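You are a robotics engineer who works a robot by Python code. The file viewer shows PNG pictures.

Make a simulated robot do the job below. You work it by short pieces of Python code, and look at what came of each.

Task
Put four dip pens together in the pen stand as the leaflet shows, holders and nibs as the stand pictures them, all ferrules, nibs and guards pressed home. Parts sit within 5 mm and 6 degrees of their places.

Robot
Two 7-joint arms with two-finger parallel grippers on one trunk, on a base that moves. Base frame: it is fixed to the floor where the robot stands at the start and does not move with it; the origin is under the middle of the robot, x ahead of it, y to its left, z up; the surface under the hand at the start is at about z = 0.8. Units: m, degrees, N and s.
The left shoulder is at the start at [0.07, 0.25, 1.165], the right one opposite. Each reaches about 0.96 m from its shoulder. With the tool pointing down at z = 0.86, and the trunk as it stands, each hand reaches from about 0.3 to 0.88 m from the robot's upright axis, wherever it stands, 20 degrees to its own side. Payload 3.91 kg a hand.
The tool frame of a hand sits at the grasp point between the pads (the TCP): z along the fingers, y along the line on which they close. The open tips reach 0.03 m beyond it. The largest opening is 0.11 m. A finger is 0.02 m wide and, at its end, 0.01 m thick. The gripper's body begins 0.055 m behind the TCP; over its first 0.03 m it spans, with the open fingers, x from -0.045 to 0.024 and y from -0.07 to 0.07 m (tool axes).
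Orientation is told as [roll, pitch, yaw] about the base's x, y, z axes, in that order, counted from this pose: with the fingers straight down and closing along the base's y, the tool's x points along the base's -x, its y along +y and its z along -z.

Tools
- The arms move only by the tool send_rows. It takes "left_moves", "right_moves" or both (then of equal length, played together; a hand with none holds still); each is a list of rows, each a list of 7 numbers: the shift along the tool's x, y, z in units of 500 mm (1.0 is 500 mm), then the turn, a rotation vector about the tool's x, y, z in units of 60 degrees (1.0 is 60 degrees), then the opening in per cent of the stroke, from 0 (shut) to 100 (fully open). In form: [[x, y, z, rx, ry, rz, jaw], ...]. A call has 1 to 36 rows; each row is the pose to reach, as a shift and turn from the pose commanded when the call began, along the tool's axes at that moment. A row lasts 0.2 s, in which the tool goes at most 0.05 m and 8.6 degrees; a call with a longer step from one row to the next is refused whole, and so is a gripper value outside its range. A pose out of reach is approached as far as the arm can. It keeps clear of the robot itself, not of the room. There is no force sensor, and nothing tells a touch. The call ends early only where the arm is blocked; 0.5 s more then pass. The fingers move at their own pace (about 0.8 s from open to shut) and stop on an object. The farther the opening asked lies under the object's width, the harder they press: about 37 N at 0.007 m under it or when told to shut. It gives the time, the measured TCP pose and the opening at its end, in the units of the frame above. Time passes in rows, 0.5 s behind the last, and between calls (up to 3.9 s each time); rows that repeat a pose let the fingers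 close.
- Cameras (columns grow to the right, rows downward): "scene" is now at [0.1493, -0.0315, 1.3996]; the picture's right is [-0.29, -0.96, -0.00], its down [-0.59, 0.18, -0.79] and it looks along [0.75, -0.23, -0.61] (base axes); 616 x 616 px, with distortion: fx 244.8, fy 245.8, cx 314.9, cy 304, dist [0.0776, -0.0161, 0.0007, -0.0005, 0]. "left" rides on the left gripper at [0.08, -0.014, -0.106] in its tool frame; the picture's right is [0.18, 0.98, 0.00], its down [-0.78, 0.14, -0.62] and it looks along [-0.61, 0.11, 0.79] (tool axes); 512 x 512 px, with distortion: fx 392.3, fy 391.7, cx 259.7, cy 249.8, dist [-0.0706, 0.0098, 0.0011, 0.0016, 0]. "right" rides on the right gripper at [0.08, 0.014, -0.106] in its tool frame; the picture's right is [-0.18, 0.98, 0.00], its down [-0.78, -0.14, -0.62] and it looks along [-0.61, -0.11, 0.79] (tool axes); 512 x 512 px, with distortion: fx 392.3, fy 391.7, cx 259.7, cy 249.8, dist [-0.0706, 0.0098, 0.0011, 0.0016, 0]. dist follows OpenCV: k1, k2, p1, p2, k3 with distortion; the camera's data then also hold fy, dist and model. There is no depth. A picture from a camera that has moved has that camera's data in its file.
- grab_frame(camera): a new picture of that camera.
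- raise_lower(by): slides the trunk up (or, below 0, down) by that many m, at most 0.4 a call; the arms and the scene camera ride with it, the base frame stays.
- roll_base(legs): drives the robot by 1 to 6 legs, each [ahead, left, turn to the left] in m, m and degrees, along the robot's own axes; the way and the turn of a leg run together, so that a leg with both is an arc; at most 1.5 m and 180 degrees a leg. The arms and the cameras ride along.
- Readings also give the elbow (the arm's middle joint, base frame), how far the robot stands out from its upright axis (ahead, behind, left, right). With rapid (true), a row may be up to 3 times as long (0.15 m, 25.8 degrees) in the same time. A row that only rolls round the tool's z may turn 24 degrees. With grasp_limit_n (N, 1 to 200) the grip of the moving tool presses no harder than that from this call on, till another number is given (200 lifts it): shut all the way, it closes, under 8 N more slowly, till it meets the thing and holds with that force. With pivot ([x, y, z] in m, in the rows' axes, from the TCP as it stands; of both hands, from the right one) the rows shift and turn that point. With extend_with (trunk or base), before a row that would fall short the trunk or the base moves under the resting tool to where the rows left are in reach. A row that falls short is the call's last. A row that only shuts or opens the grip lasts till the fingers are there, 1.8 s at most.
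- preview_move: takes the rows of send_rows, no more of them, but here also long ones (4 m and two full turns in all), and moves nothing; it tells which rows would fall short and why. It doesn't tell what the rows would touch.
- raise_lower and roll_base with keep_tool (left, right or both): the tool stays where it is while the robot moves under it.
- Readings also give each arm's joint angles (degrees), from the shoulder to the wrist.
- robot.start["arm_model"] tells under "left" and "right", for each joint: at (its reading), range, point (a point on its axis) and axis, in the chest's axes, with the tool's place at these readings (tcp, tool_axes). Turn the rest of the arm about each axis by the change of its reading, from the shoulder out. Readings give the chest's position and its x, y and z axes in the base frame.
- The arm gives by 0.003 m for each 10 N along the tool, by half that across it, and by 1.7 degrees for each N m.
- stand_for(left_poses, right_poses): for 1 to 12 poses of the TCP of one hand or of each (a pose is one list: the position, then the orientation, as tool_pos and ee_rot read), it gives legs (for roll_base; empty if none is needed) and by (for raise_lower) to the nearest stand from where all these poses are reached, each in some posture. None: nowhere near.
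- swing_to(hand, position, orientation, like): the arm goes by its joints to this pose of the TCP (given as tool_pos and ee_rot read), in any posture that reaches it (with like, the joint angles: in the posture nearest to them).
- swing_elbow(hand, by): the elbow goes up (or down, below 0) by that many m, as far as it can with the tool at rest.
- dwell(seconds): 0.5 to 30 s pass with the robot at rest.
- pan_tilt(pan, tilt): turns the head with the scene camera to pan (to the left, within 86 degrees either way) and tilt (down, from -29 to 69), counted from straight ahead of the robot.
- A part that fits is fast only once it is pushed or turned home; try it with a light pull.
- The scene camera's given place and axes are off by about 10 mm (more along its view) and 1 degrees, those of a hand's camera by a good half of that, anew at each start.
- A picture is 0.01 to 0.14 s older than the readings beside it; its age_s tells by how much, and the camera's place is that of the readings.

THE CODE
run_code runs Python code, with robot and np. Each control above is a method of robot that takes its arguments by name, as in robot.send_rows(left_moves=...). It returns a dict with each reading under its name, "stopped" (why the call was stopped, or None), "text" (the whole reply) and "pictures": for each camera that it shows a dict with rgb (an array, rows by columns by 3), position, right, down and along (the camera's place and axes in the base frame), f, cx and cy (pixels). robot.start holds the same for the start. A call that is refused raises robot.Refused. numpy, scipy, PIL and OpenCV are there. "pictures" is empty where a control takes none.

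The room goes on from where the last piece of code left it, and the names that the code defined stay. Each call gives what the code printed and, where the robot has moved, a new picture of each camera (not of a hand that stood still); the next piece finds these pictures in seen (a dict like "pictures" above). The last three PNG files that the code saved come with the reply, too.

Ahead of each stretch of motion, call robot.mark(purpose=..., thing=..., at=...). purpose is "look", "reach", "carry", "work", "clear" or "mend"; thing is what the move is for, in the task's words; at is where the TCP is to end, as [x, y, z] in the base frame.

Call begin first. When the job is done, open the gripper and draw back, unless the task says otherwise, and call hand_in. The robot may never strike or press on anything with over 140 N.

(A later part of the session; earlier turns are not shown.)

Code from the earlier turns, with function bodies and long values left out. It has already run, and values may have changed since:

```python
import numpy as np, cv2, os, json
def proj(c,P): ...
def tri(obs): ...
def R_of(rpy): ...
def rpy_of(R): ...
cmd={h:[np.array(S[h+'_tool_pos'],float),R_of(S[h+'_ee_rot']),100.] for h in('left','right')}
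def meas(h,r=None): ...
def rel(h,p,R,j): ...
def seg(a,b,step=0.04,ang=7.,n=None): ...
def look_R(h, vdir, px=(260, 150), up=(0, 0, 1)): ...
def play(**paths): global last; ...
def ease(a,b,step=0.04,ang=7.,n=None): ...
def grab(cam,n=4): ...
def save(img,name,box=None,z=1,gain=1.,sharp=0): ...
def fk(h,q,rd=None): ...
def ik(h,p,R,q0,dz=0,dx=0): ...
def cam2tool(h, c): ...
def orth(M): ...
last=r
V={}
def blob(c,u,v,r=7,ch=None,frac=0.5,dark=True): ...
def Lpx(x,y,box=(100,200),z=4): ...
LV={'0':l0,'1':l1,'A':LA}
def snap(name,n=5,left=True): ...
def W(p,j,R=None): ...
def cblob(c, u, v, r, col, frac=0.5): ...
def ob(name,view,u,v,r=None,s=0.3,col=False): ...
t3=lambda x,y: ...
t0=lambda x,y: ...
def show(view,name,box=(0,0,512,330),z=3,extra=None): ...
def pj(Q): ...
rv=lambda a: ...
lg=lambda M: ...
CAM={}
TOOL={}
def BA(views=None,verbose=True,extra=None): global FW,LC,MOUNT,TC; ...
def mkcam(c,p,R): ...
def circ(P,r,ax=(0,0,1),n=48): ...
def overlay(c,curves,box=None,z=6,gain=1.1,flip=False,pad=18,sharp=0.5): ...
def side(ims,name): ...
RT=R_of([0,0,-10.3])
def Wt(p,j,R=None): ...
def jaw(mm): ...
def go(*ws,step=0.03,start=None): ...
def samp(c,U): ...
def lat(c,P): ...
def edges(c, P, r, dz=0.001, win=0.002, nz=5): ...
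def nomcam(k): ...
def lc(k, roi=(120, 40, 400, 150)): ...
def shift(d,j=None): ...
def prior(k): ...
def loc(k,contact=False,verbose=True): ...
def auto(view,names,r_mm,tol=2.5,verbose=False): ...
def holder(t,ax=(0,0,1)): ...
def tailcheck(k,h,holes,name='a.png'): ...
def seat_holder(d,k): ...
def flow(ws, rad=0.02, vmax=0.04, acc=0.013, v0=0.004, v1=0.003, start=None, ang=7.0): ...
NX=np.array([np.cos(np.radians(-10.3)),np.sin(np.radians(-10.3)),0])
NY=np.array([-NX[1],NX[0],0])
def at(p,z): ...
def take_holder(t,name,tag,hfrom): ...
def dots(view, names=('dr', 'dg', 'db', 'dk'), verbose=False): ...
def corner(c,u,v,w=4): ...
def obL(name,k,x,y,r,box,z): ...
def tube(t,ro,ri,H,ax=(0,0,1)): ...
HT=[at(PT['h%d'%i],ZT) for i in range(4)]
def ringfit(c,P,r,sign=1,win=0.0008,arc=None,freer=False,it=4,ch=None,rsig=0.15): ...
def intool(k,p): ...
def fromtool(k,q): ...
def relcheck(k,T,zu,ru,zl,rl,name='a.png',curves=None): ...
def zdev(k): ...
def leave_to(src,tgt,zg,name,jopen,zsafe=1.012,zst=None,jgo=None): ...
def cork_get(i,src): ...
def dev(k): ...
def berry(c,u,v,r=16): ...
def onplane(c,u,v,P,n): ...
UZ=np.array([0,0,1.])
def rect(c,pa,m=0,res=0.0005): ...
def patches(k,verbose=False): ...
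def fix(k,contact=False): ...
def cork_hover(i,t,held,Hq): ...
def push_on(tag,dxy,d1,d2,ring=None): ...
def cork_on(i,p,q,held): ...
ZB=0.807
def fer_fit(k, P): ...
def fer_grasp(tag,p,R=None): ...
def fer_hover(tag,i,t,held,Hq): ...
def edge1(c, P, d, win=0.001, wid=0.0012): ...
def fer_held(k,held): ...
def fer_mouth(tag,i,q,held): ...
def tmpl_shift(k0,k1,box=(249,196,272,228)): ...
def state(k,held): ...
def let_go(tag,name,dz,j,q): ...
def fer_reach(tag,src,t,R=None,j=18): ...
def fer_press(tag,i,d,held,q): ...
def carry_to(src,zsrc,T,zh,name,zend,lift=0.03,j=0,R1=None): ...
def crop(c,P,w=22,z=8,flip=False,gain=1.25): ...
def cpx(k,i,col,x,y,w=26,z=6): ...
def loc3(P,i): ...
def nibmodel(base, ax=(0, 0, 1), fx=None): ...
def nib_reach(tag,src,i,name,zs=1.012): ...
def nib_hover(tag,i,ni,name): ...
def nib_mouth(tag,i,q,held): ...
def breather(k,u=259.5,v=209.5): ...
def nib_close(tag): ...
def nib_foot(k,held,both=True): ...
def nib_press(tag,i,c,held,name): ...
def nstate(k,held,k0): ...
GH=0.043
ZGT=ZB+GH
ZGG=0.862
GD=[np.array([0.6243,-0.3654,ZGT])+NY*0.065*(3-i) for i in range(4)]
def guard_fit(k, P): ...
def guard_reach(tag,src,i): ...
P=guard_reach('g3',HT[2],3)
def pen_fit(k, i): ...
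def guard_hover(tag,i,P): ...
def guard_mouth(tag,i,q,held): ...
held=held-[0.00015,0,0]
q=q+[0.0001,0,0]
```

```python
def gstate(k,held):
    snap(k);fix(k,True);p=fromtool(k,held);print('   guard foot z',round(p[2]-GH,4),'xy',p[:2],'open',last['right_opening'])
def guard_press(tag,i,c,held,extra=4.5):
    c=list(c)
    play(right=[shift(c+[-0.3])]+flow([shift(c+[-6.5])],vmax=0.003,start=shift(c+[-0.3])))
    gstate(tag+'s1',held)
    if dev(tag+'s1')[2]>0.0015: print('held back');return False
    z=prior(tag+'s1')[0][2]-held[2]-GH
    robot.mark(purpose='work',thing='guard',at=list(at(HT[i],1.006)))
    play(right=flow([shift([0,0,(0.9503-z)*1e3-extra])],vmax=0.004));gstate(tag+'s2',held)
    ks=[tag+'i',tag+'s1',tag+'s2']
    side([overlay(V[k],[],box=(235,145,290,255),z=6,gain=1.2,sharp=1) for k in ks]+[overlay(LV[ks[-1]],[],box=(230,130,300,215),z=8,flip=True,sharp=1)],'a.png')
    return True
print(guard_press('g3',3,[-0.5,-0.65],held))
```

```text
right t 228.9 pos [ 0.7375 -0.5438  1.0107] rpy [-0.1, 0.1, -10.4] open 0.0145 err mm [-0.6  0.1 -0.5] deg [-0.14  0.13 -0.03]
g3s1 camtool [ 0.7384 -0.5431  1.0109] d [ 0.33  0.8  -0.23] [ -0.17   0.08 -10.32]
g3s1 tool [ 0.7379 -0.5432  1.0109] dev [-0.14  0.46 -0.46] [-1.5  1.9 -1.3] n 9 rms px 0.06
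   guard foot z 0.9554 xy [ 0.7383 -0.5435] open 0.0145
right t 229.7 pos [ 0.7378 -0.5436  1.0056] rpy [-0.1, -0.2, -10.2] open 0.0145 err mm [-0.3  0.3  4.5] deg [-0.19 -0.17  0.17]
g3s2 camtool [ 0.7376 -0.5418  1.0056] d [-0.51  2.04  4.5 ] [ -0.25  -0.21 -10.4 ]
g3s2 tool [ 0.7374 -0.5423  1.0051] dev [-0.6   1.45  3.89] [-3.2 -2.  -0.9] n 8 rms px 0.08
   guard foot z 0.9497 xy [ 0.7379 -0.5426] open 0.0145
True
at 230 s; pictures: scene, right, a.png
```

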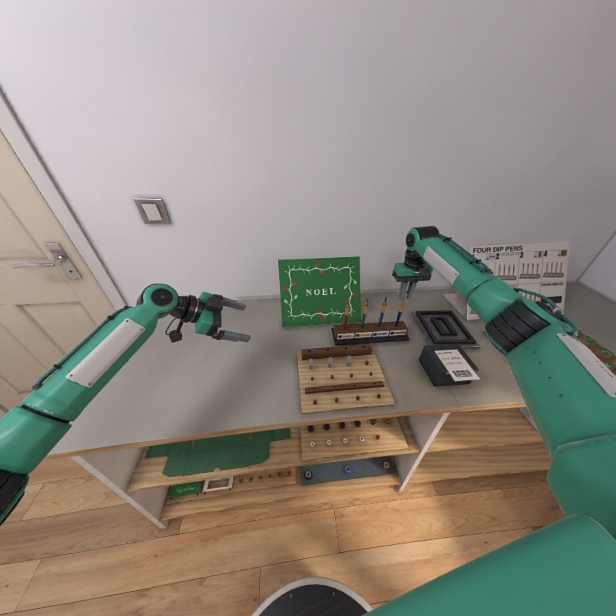

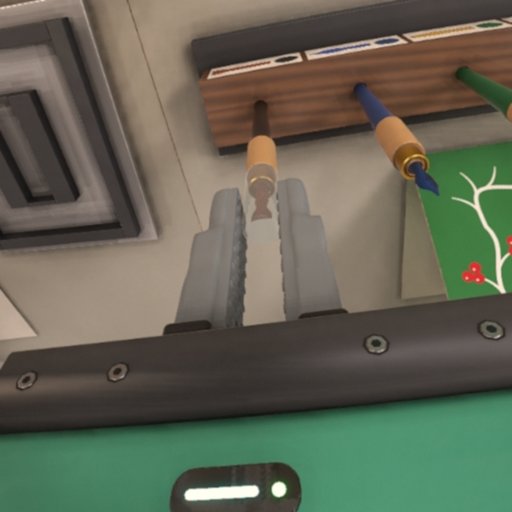

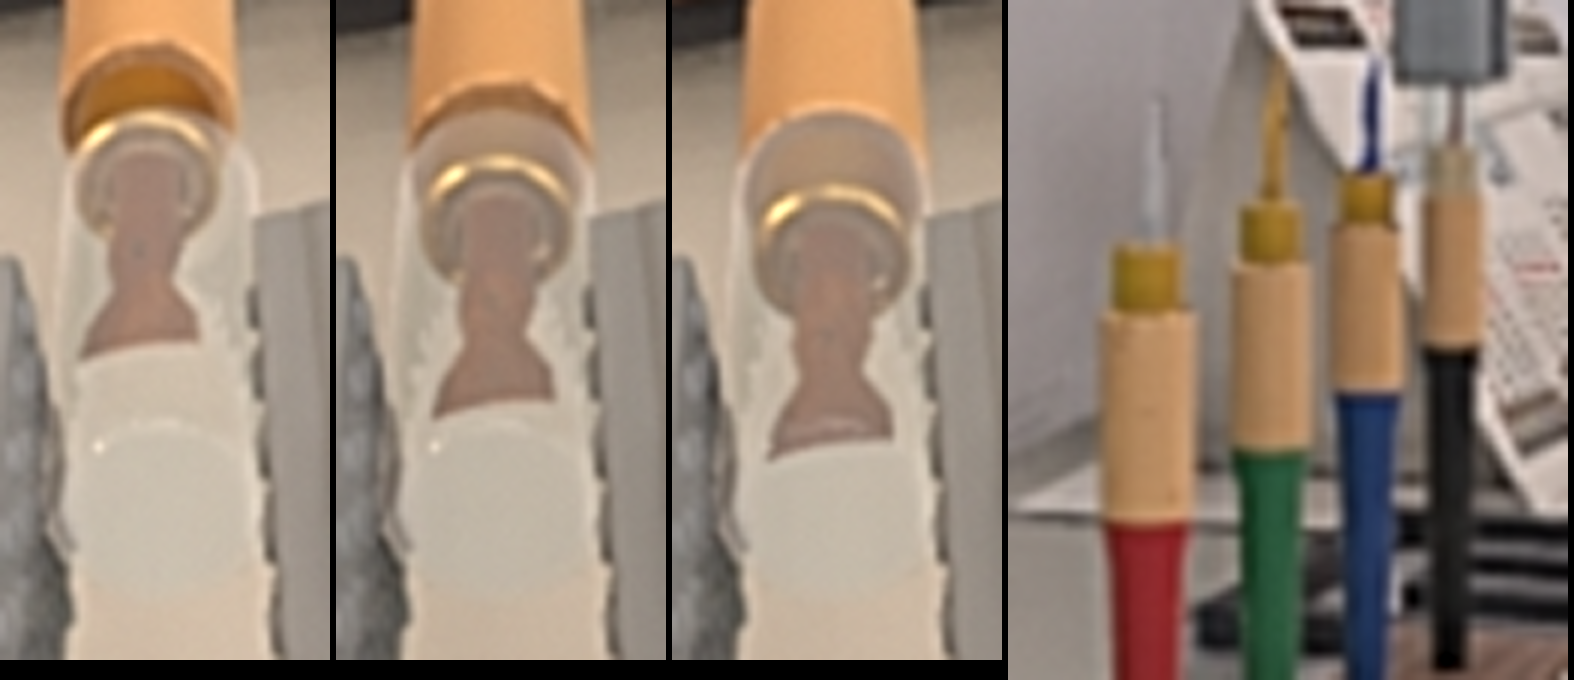

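```python
def guard_pull(tag,held):
    up=dev(tag+'s2')[2]*1e3+3.0
    play(right=flow([shift([0,0,up])],vmax=0.005));gstate(tag+'s3',held)
    a=tmpl_shift(tag+'s2',tag+'s3',(250,173,275,200));print('pen in picture',a)
    ks=[tag+'s2',tag+'s3']
    side([overlay(V[k],[],box=(235,145,290,255),z=5,gain=1.2,sharp=1) for k in ks]+[overlay(LV[k],[],box=(230,130,300,215),z=6,flip=True,sharp=1) for k in ks],'b.png')
    return abs(a[1])<0.8
ok=guard_pull('g3',held);print(ok)
if ok:
    let_go('g3','guard',-3.0,25,HT[3])
    P=guard_reach('g2',HT[3],2)
    q,held=guard_hover('g2',2,P)
```

```text
right t 230.6 pos [ 0.7374 -0.5435  1.0076] rpy [0.0, -0.1, -10.2] open 0.0145 err mm [-0.7  0.4 -0.4] deg [-0.07 -0.09  0.17]
g3s3 camtool [ 0.7379 -0.5434  1.0074] d [-0.19  0.47 -0.53] [ -0.17   0.01 -10.4 ]
g3s3 tool [ 0.7378 -0.5433  1.0076] dev [-0.23  0.39 -0.52] [-1.1 -0.5 -1. ] n 8 rms px 0.09
   guard foot z 0.9522 xy [ 0.7382 -0.5436] open 0.0145
pen in picture (np.float64(-0.25), np.float64(0.0), 0.99)
True
right t 231.2 pos [ 0.7373 -0.5443  1.0043] rpy [0.0, 0.0, -10.5] open 0.0272 err mm [-0.8 -0.4 -0.7] deg [-0.06  0.01 -0.13]
g3r camtool [ 0.7387 -0.5426  1.0067] d [0.62 1.25 1.78] [ -0.14  -0.   -10.45]
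g3r tool [ 0.7376 -0.5432  1.0052] dev [-0.47  0.5   0.02] [-0.   0.7 -1.2] n 8 rms px 0.09
right t 235.5 pos [ 0.635  -0.3019  0.8617] rpy [0.0, 0.0, -10.4] open 0.0272 err mm [-1.3 -0.6 -0.3] deg [-0.06  0.01 -0.03]
g2p camtool [ 0.6368 -0.3013  0.8616] d [ 0.53  0.07 -0.46] [ -0.05   0.09 -10.33]
g2p tool [ 0.636  -0.3015  0.8619] dev [ 0.  -0.  -0.1 -0.1  0.3 -0.3] res 
  edges [[-0.82, 6.97], [-0.03, 7.7], [-0.01, 7.67]] near foot 0.09 far top -0.09
[ 0.636  -0.3019  0.85  ] [-0.0885 -0.4123 11.8505]
right t 236.3 pos [ 0.6349 -0.3023  0.8614] rpy [0.1, -0.1, -10.4] open 0.0146 err mm [-1.4 -1.  -0.6] deg [ 0.02 -0.1  -0.03]
g2g camtool [ 0.6375 -0.3016  0.861 ] d [ 1.17 -0.23 -1.02] [ -0.02  -0.16 -10.38]
g2g tool [ 0.636  -0.3016  0.8617] dev [ 0.1 -0.2 -0.3  0.1 -0.7 -0.5] res 
right t 240.2 pos [ 0.75   -0.4747  1.0491] rpy [-0.3, 0.0, -10.3] open 0.0146 err mm [-0.4  1.6 -0.3] deg [-0.35  0.07  0.07]
g2h camtool [ 0.7511 -0.4745  1.0492] d [ 0.69  1.81 -0.14] [ -0.26  -0.04 -10.31]
g2h tool [ 0.7504 -0.4759  1.0496] dev [0.07 0.17 0.1 ] [-2.5  0.1  0.3] n 18 rms px 0.07
near foot 0.11568171539391899 far top -0.13887765934667431 foot sides (np.float64(0.01), np.float64(7.7))
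  cork sides [-0.0139 -0.0375] [[0.0, 7.48], [0.56, 6.98], [-0.41, 6.09]] ferrule lip [-0.1013 -0.3246] 0.08
guard [ 0.0696  0.1435 76.6023] pen [-0.0494 -0.1841 -0.9   ]
at 240 s; pictures: scene, right, b.png, a.png
```

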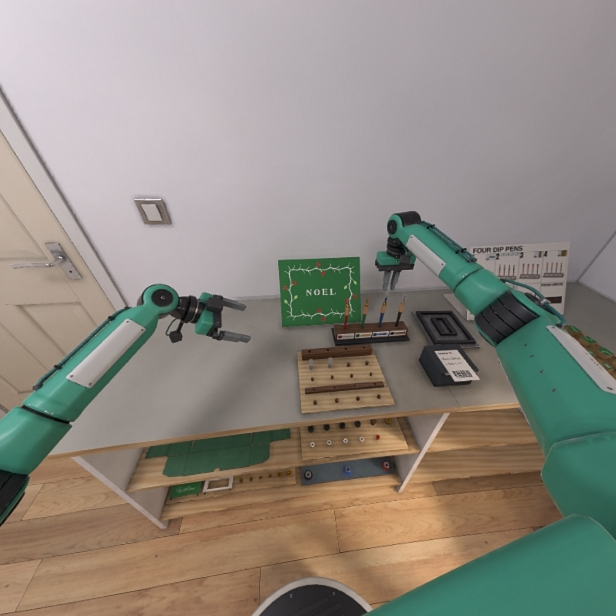

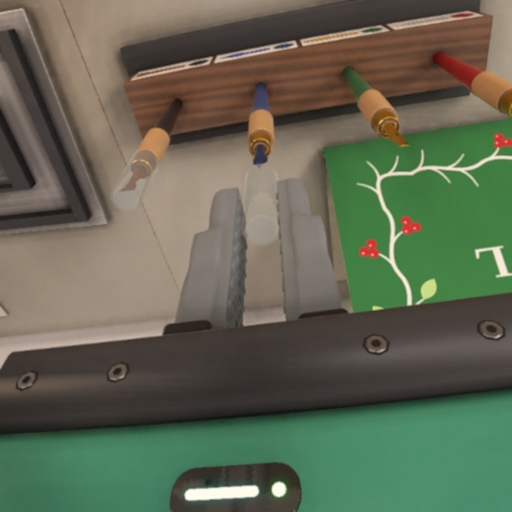

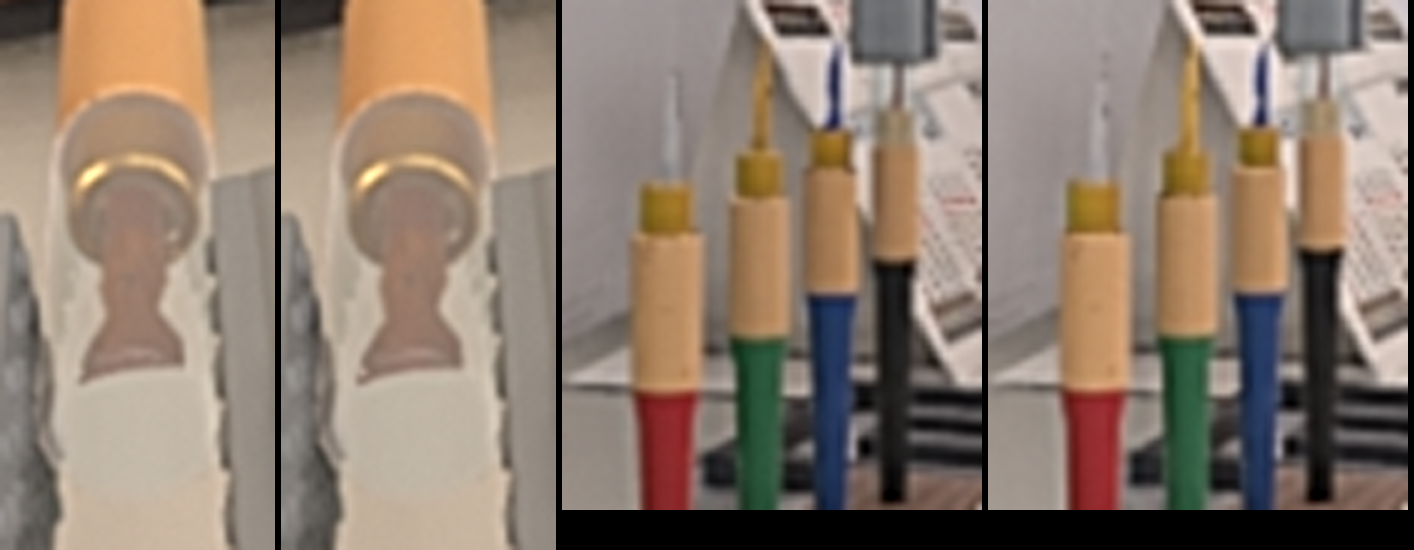

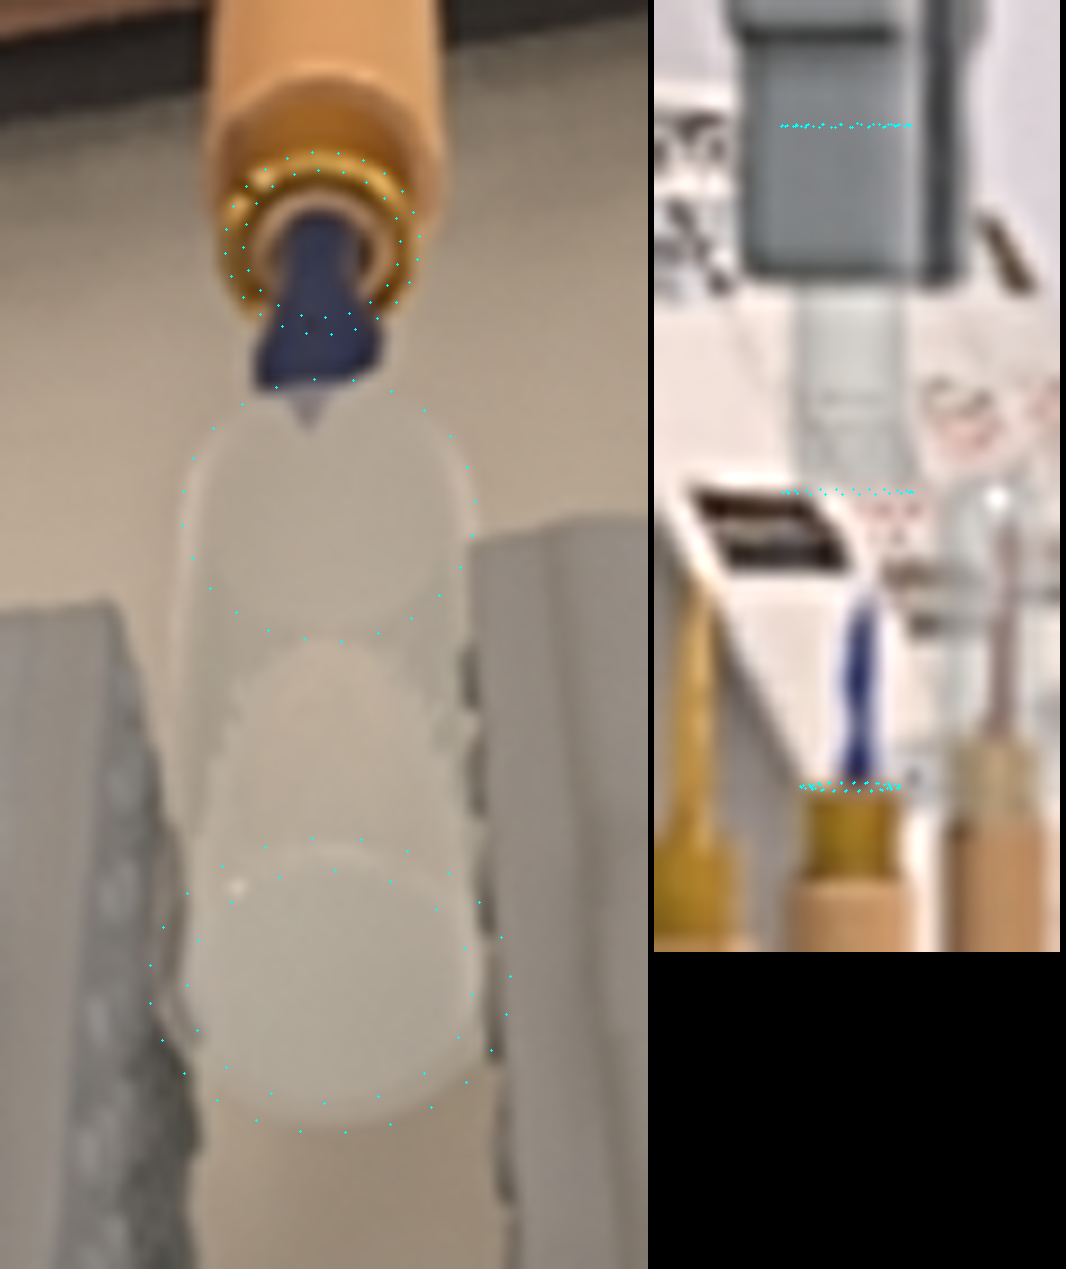

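```python
def guard_on(tag,i,q,held):
    d=guard_mouth(tag,i,q,held)
    if np.hypot(*d[:2])>1.2: print('too far');return False
    if not guard_press(tag,i,d[:2]*0.85,held): return False
    if fromtool(tag+'s2',held)[2]-GH>0.9515: print('not home');return False
    return guard_pull(tag,held)
ok=guard_on('g2',2,q,held);print(ok)
```

```text
right t 241.5 pos [ 0.7495 -0.4764  1.0163] rpy [-0.3, 0.0, -10.3] open 0.0146 err mm [-0.8  0.2 -0.9] deg [-0.35  0.07  0.07]
g2i camtool [ 0.7504 -0.4756  1.0168] d [ 0.15  0.97 -0.32] [ -0.27  -0.05 -10.23]
g2i tool [ 0.7499 -0.4762  1.0168] dev [-0.25  0.18 -0.41] [-2.2  0.4  0.5] n 17 rms px 0.07
cork sides [[0.16, 7.47], [0.16, 7.41], [0.22, 6.06]]
near foot 1.1204572469593097 cork top near 0.6975991260882574
to go [  0.3144  -0.0234 -44.7835]
right t 242.5 pos [ 0.7489 -0.4754  1.0113] rpy [-0.3, 0.0, -10.3] open 0.0146 err mm [-1.7  1.2  0.6] deg [-0.35  0.07  0.07]
g2s1 camtool [ 0.7506 -0.4769  1.0102] d [ 0.   -0.29 -0.48] [ -0.22  -0.09 -10.35]
g2s1 tool [ 0.7497 -0.476   1.0107] dev [-0.75  0.41 -0.07] [-4.   0.3  0.2] n 14 rms px 0.06
   guard foot z 0.9559 xy [ 0.75   -0.4763] open 0.0146
right t 243.4 pos [ 0.7493 -0.4754  1.0053] rpy [-0.3, -0.1, -10.3] open 0.0146 err mm [-1.3  1.2  4.8] deg [-0.37 -0.03  0.07]
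g2s2 camtool [ 0.7497 -0.4759  1.0039] d [-0.91  0.67  3.45] [ -0.34  -0.16 -10.35]
g2s2 tool [ 0.7498 -0.4751  1.0043] dev [-0.65  1.31  3.79] [-4.5 -1.7 -0.3] n 13 rms px 0.06
   guard foot z 0.9496 xy [ 0.7502 -0.4754] open 0.0146
right t 244.2 pos [ 0.75   -0.4761  1.0089] rpy [-0.3, 0.0, -10.3] open 0.0146 err mm [-0.6  0.5  1.7] deg [-0.35  0.07  0.07]
g2s3 camtool [ 0.7494 -0.4754  1.0074] d [-1.16  1.22  0.17] [ -0.35  -0.02 -10.34]
g2s3 tool [ 0.7502 -0.4754  1.0072] dev [-0.28  0.97 -0.15] [-4.8  0.3 -0.2] n 13 rms px 0.05
   guard foot z 0.9524 xy [ 0.7505 -0.4757] open 0.0146
pen in picture (np.float64(0.25), np.float64(-1.25), 0.98)
False
at 244 s; pictures: scene, right, a.png, b.png
```

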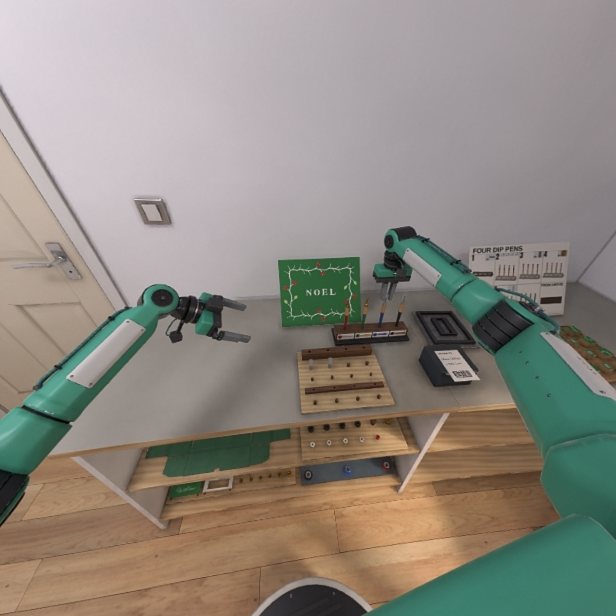

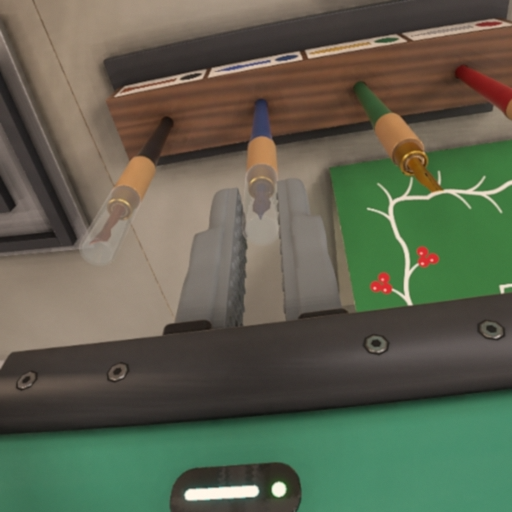

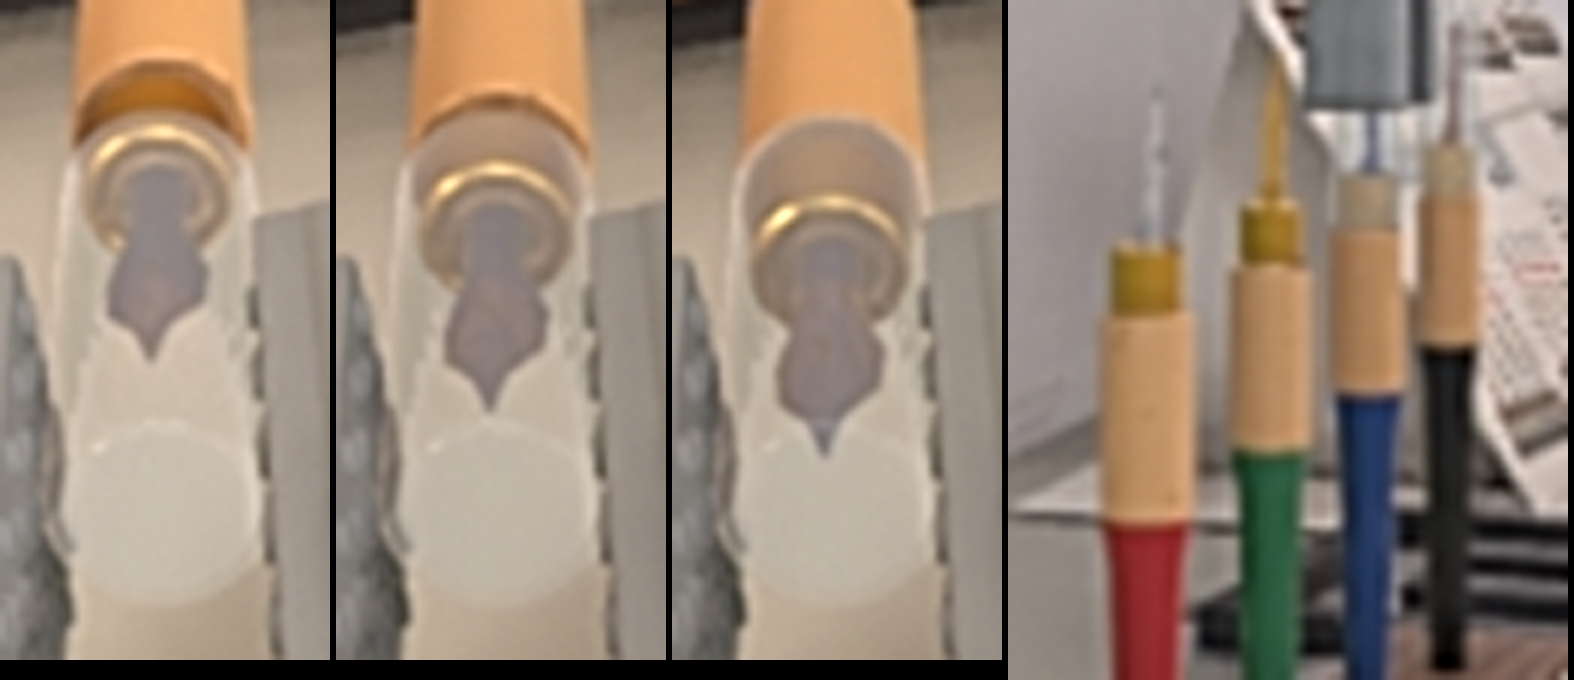

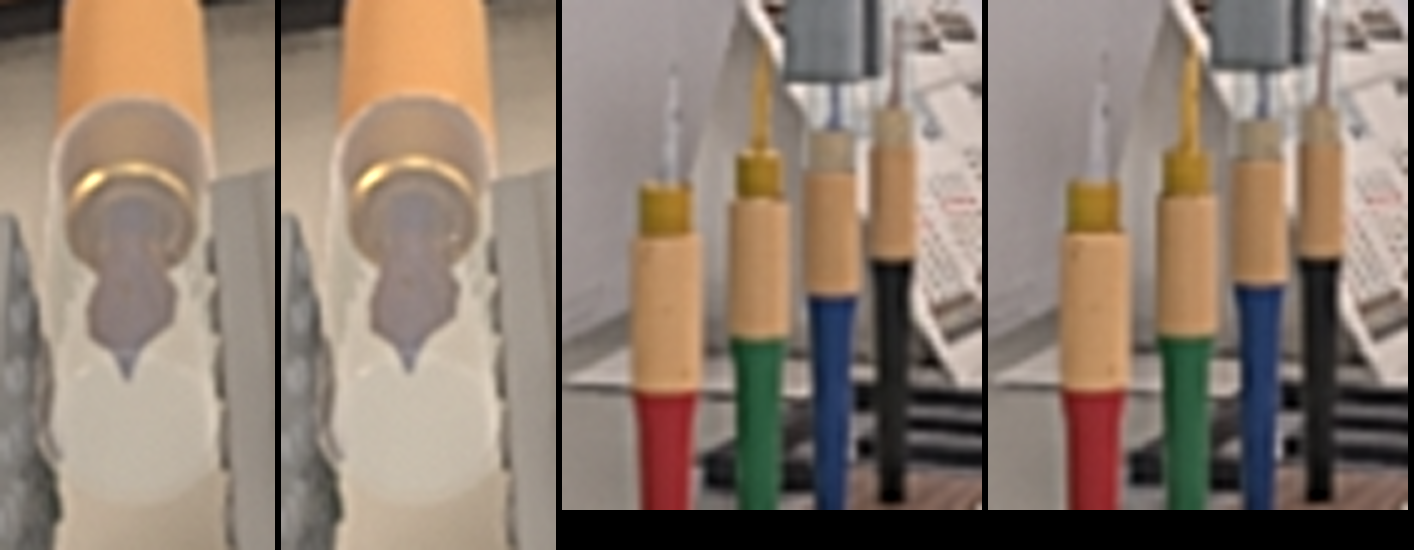

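```python
let_go('g2','guard',-3.5,25,HT[2])
side([overlay(V[k],[],box=(235,145,290,255),z=6,gain=1.2,sharp=1) for k in('g3r','g2r')],'b.png')
P=guard_reach('g1',HT[2],1)
q,held=guard_hover('g1',1,P)
```

```text
right t 245.1 pos [ 0.7511 -0.4767  1.0045] rpy [-0.3, 0.1, -10.3] open 0.0277 err mm [ 0.5 -0.1  0.8] deg [-0.33  0.16  0.07]
g2r camtool [ 0.7513 -0.4767  1.0038] d [ 0.71 -0.09  0.06] [ -0.2   -0.04 -10.39]
g2r tool [ 0.7505 -0.4763  1.004 ] dev [0.05 0.1  0.11] [-1.4  0.7  0.6] n 13 rms px 0.06
right t 249.3 pos [ 0.6478 -0.2368  0.8616] rpy [-0.3, 0.1, -10.3] open 0.0277 err mm [-0.2  0.6 -0.5] deg [-0.33  0.16  0.07]
g1p camtool [ 0.6483 -0.2349  0.8612] d [ 0.28  2.47 -0.89] [ -0.28   0.04 -10.26]
g1p tool [ 0.6478 -0.2369  0.8618] dev [ 0.2  0.6 -0.2 -1.5  0.6  0.1] res 
  edges [[-0.74, 6.88], [-0.01, 7.7], [0.03, 7.71]] near foot 0.08 far top -0.07
[ 0.6474 -0.2381  0.85  ] [ 0.0964 -1.2487 11.7523]
right t 250.4 pos [ 0.6472 -0.2382  0.863 ] rpy [-0.2, 0.2, -10.3] open 0.0144 err mm [-0.7 -0.1  0.9] deg [-0.22  0.25  0.07]
g1g camtool [ 0.648  -0.2383  0.8623] d [ 0.1  -0.2   0.15] [ -0.22   0.14 -10.34]
g1g tool [ 0.6475 -0.2382  0.8622] dev [ 0.1 -0.   0.2 -1.   1.1 -0.1] res 
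right t 253.7 pos [ 0.7637 -0.4116  1.0504] rpy [0.0, 0.0, -10.3] open 0.0144 err mm [ 1.  -2.2  0.7] deg [-0.06  0.01  0.07]
g1h camtool [ 0.7641 -0.4095  1.0488] d [ 1.34 -0.11 -0.87] [ -0.26  -0.02 -10.29]
g1h tool [ 0.7631 -0.41    1.0495] dev [ 0.53 -0.77 -0.16] [-1.7  0.3  0.2] n 16 rms px 0.14
near foot 0.024107541117204517 far top -0.2411489556376803 foot sides (np.float64(0.09), np.float64(7.68))
  cork sides [-0.0878 -0.2447] [[0.0, 7.51], [-1.03, 6.71], [0.58, 7.38]] ferrule lip [-0.3384 -0.457 ] 0.14
guard [ 0.528  -0.7928 76.3404] pen [-0.2898 -0.323  -0.9   ]
at 254 s; pictures: scene, right, b.png, a.png
```

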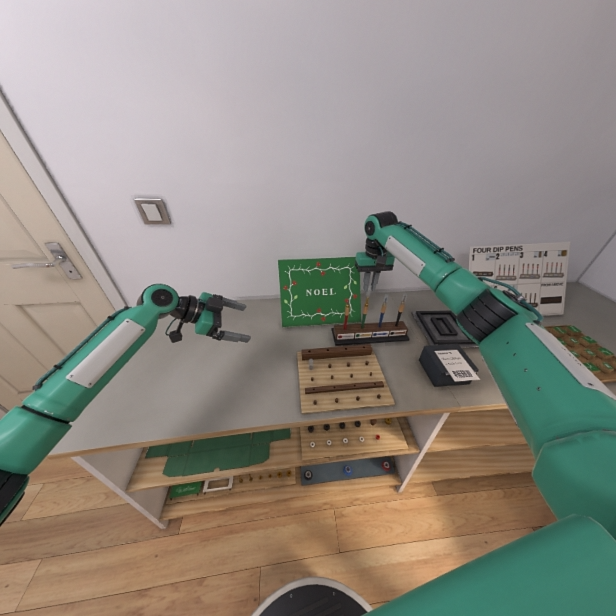

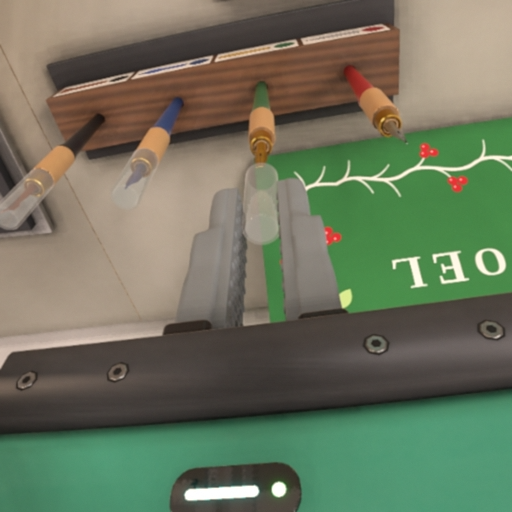

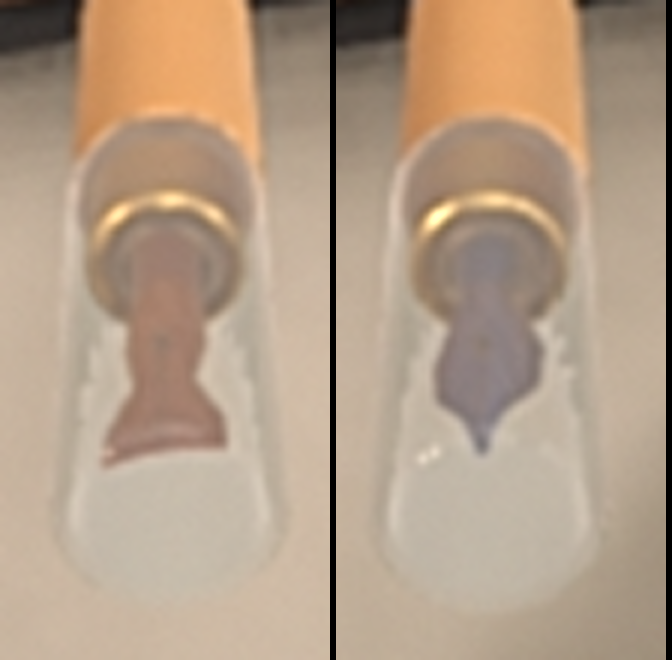

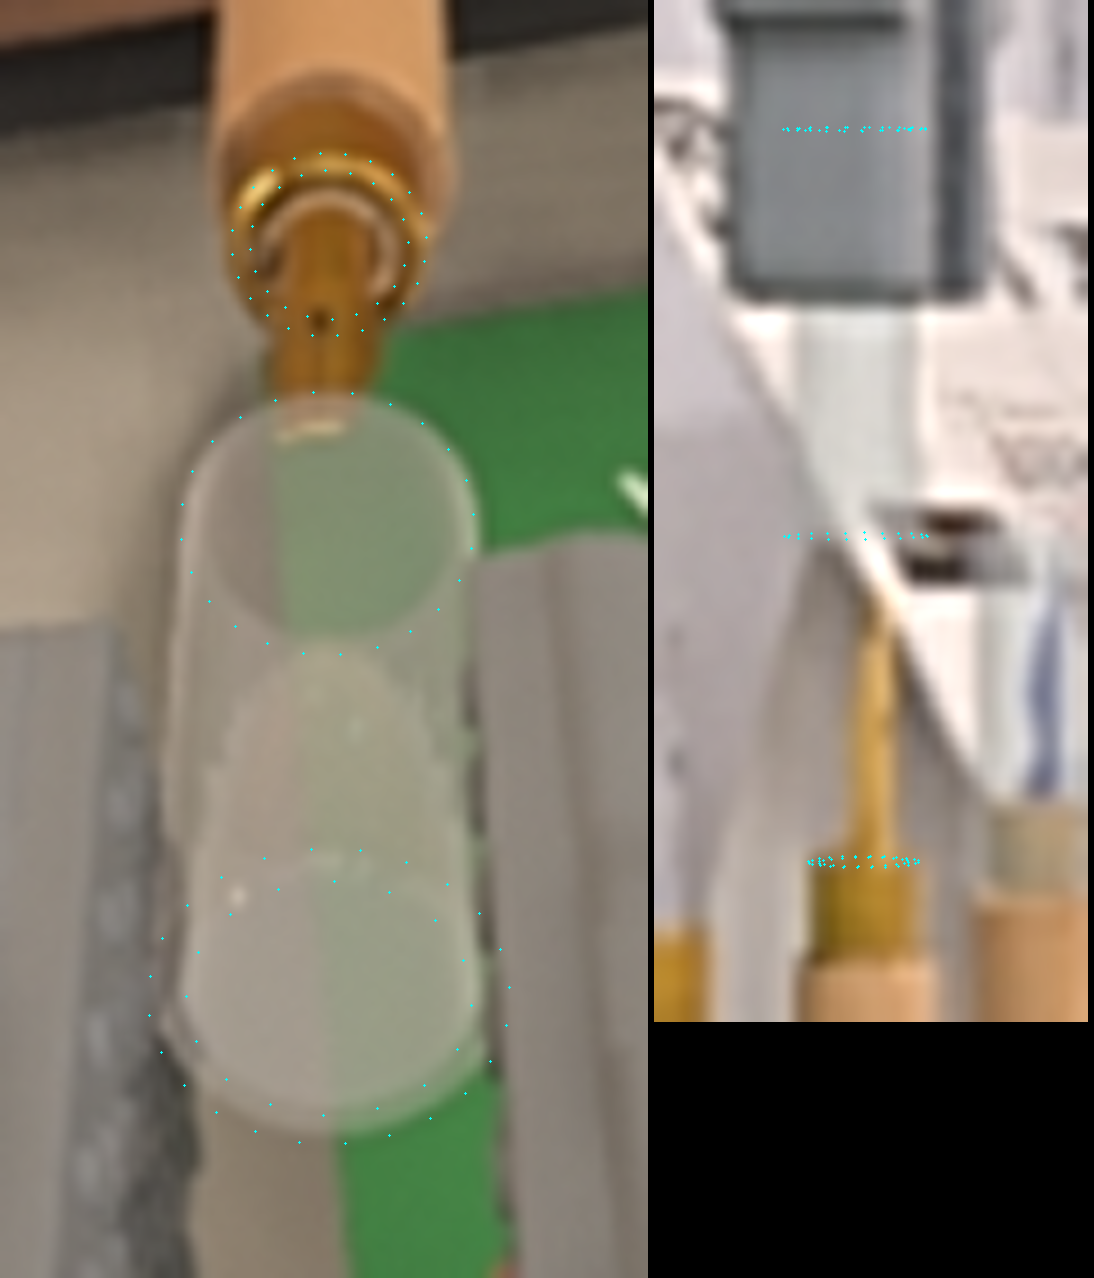

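```python
q=q+NX*0.0003
ok=guard_on('g1',1,q,held);print(ok)
```

```text
right t 255.6 pos [ 0.7626 -0.4096  1.018 ] rpy [0.0, 0.1, -10.3] open 0.0144 err mm [ 0.3 -0.4  0.3] deg [-0.04  0.11  0.07]
g1i camtool [ 0.7624 -0.4086  1.017 ] d [ 0.08  0.65 -0.68] [ -0.37   0.03 -10.31]
g1i tool [ 0.7623 -0.4092  1.0175] dev [ 0.2  -0.18 -0.27] [-1.4  0.7 -0.1] n 16 rms px 0.11
cork sides [[0.22, 7.55], [0.21, 7.47], [0.72, 7.0]]
near foot 0.3201890331585884 cork top near 0.03272656022501605
to go [  0.2148  -0.3704 -45.1941]
right t 256.7 pos [ 0.7613 -0.4106  1.0166] rpy [-0.2, -0.2, -10.3] open 0.0144 err mm [-1.2 -1.1  5.4] deg [-0.29 -0.15  0.07]
g1s1 camtool [ 0.7628 -0.4081  1.0153] d [0.24 1.43 4.07] [ -0.32  -0.29 -10.25]
g1s1 tool [ 0.762  -0.4087  1.0158] dev [-0.3   0.61  4.54] [-4.3 -3.1 -0.2] n 16 rms px 0.1
   guard foot z 0.9608 xy [ 0.7622 -0.409 ] open 0.0144
held back
False
at 257 s; pictures: scene, right, a.png
```

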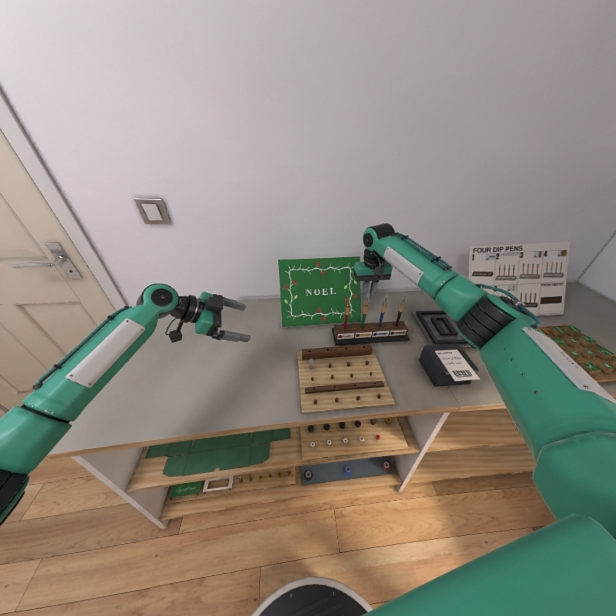

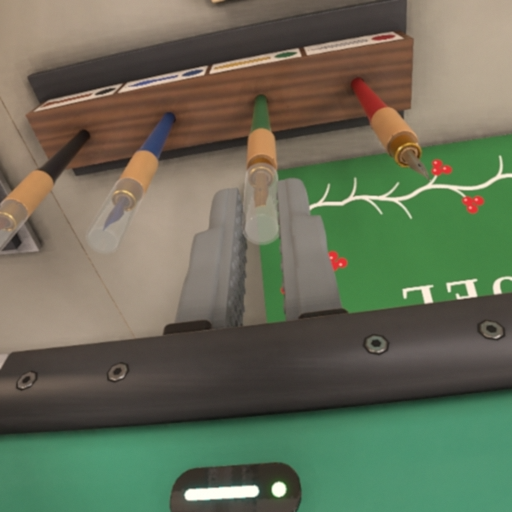

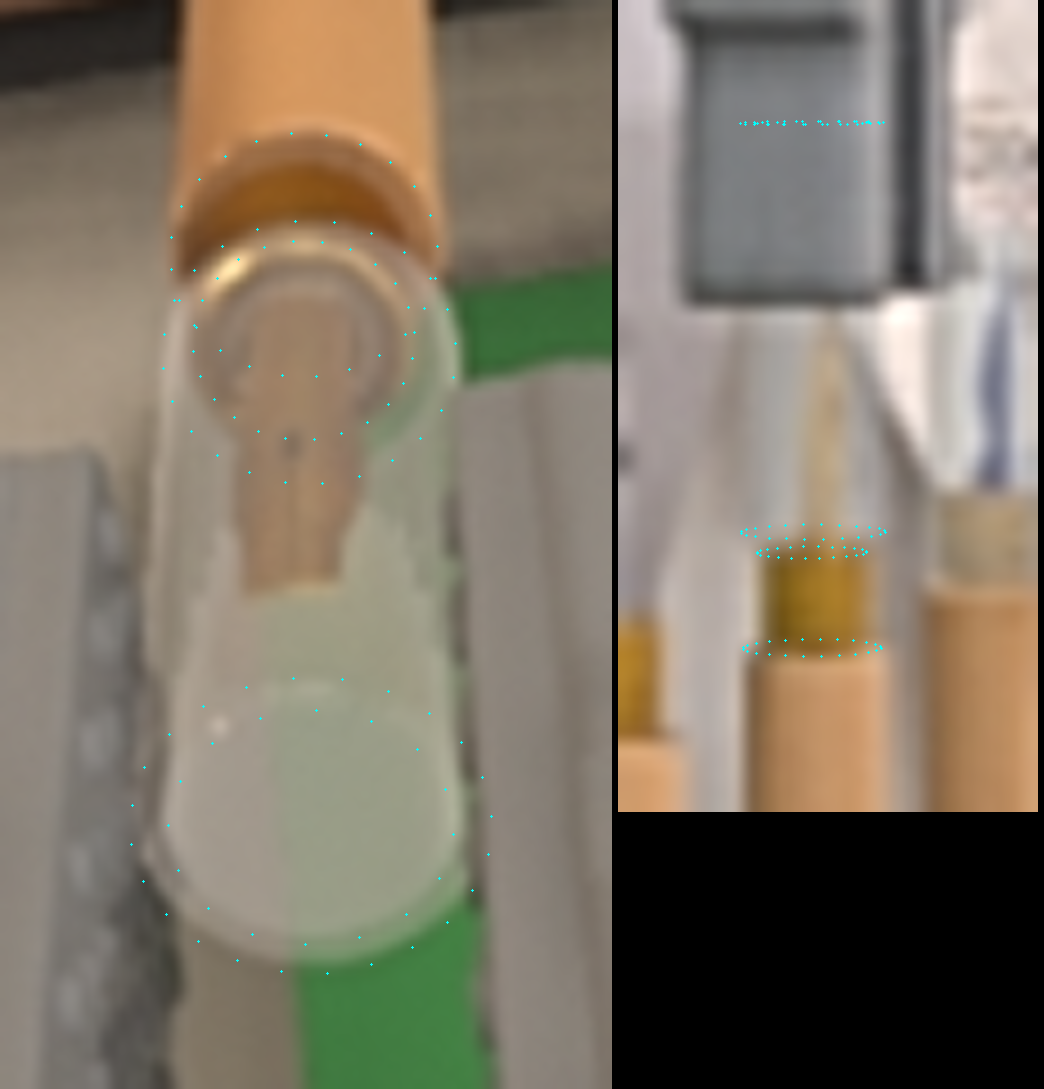

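```python
side([overlay(V[k],[],box=(240,150,285,215),z=9,gain=1.15,sharp=1.2) for k in('g3s1','g2s1','g1i','g1s1')],'a.png')
side([overlay(LV[k],[],box=(250,155,285,200),z=16,flip=True,sharp=1.2) for k in('g1i','g1s1')],'b.png')
for k in('g3s1','g2s1','g2i','g1i','g1s1'):
    c=CAM[k];P=fromtool(k,held);n=lat(c,P);dd=np.cross(n,UZ)
    print(k,'guard sides',edges(c,P-UZ*0.0425,0.0076,0.0005,0.0011),'cork sides',edges(c,at(P,0.934),0.0074,0.002,0.0015),'cork near',round(edge1(c,at(P,0.9503)-dd*0.0073,dd,0.0012)*1e3,2),'guard near',round(edge1(c,P-UZ*GH-dd*0.0076,dd,0.0008)*1e3,2))
```

```text
g3s1 guard sides (np.float64(0.25), np.float64(6.52)) cork sides (np.float64(0.42), np.float64(7.42)) cork near 0.5 guard near 0.29
g2s1 guard sides (np.float64(0.06), np.float64(6.53)) cork sides (np.float64(0.36), np.float64(7.36)) cork near 1.08 guard near -0.68
g2i guard sides (np.float64(0.03), np.float64(7.69)) cork sides (np.float64(0.29), np.float64(7.38)) cork near 1.09 guard near 0.47
g1i guard sides (np.float64(0.75), np.float64(7.08)) cork sides (np.float64(-0.05), np.float64(7.46)) cork near 0.37 guard near 0.27
g1s1 guard sides (np.float64(0.75), np.float64(7.01)) cork sides (np.float64(0.13), np.float64(7.41)) cork near 0.75 guard near 0.3
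at 257 s; pictures: a.png, b.png
```

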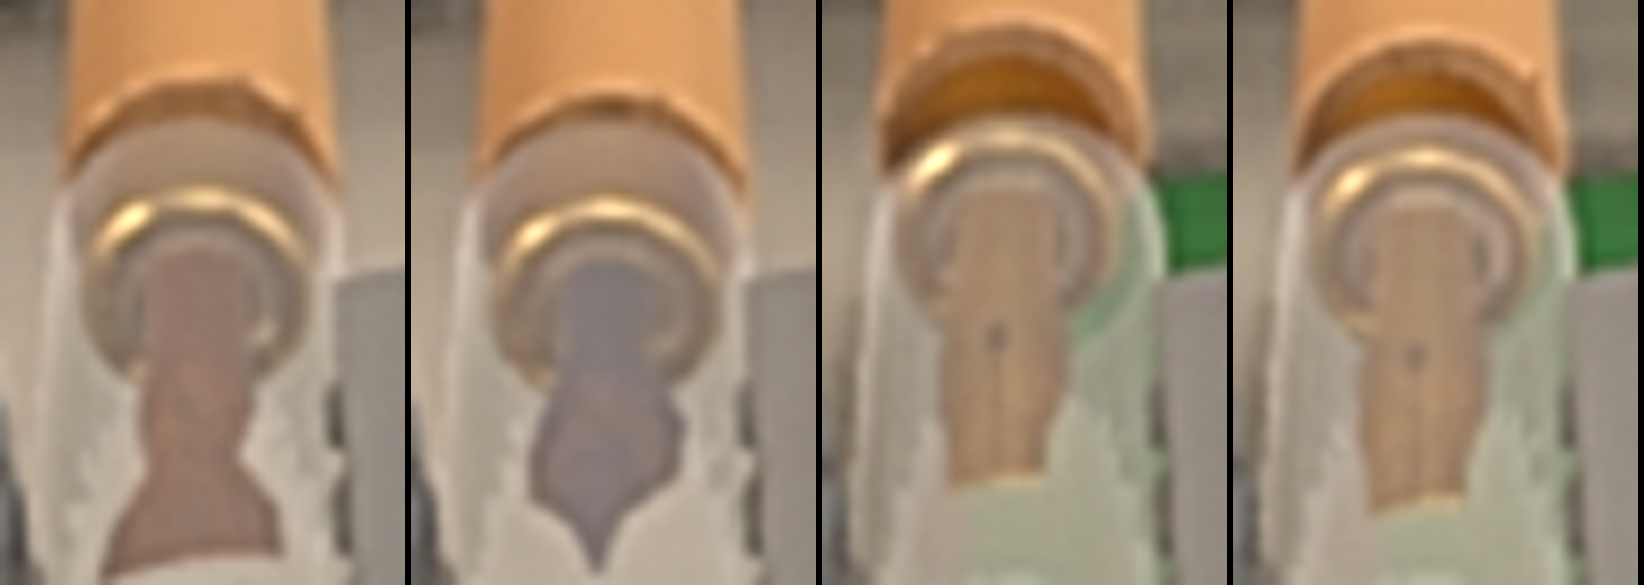

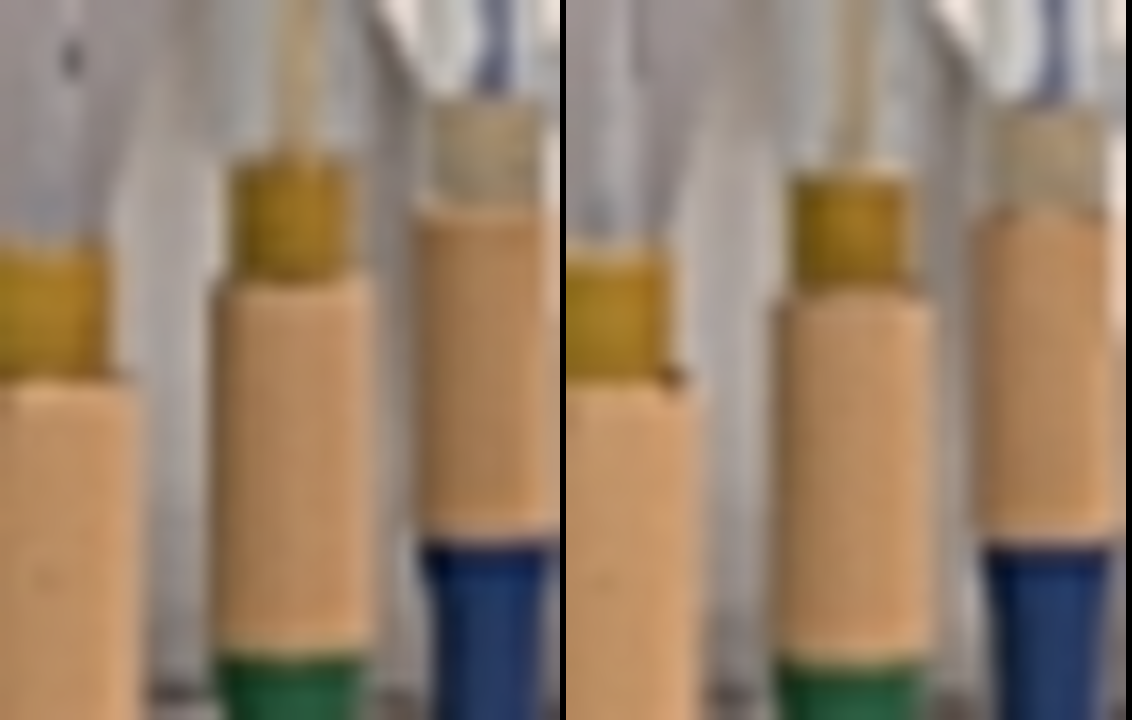

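```python
robot.mark(purpose='mend',thing='guard',at=list(at(HT[1],1.0168)))
play(right=flow([shift([0,-0.3,5.8])],vmax=0.004))
gstate('g1j',held)
def fer_px(k):
    # ferrule's middle column and its near highlight's row, seen through the guard
    g=V[k]['rgb'].astype(np.float32);y=g[...,0]-g[...,2]
    w=g[160:185,257:266].mean((1,2))+y[160:185,257:266].mean(1)*0.0
    return None
k='g1j';c=CAM[k];P=fromtool(k,held);n=lat(c,P);dd=np.cross(n,UZ)
print(k,'cork sides',edges(c,at(P,0.934),0.0074,0.002,0.0015),'cork near',round(edge1(c,at(P,0.9503)-dd*0.0073,dd,0.0012)*1e3,2))
side([overlay(V[k],[],box=(240,150,285,215),z=9,gain=1.15,sharp=1.2) for k in('g2i','g1i','g1s1','g1j')],'a.png')
```

```text
right t 257.5 pos [ 0.7621 -0.409   1.0188] rpy [-0.1, 0.1, -10.3] open 0.0144 err mm [-0.4  0.8  1.8] deg [-0.14  0.13  0.07]
g1j camtool [ 0.7623 -0.4089  1.0177] d [-0.19  0.93  0.65] [ -0.13  -0.03 -10.27]
g1j tool [ 0.7622 -0.4095  1.0176] dev [-0.12  0.13  0.56] [-2.6  1.  -0.4] n 16 rms px 0.09
   guard foot z 0.9626 xy [ 0.7624 -0.4097] open 0.0144
g1j cork sides (np.float64(0.38), np.float64(7.47)) cork near 0.63
at 258 s; pictures: scene, a.png
```

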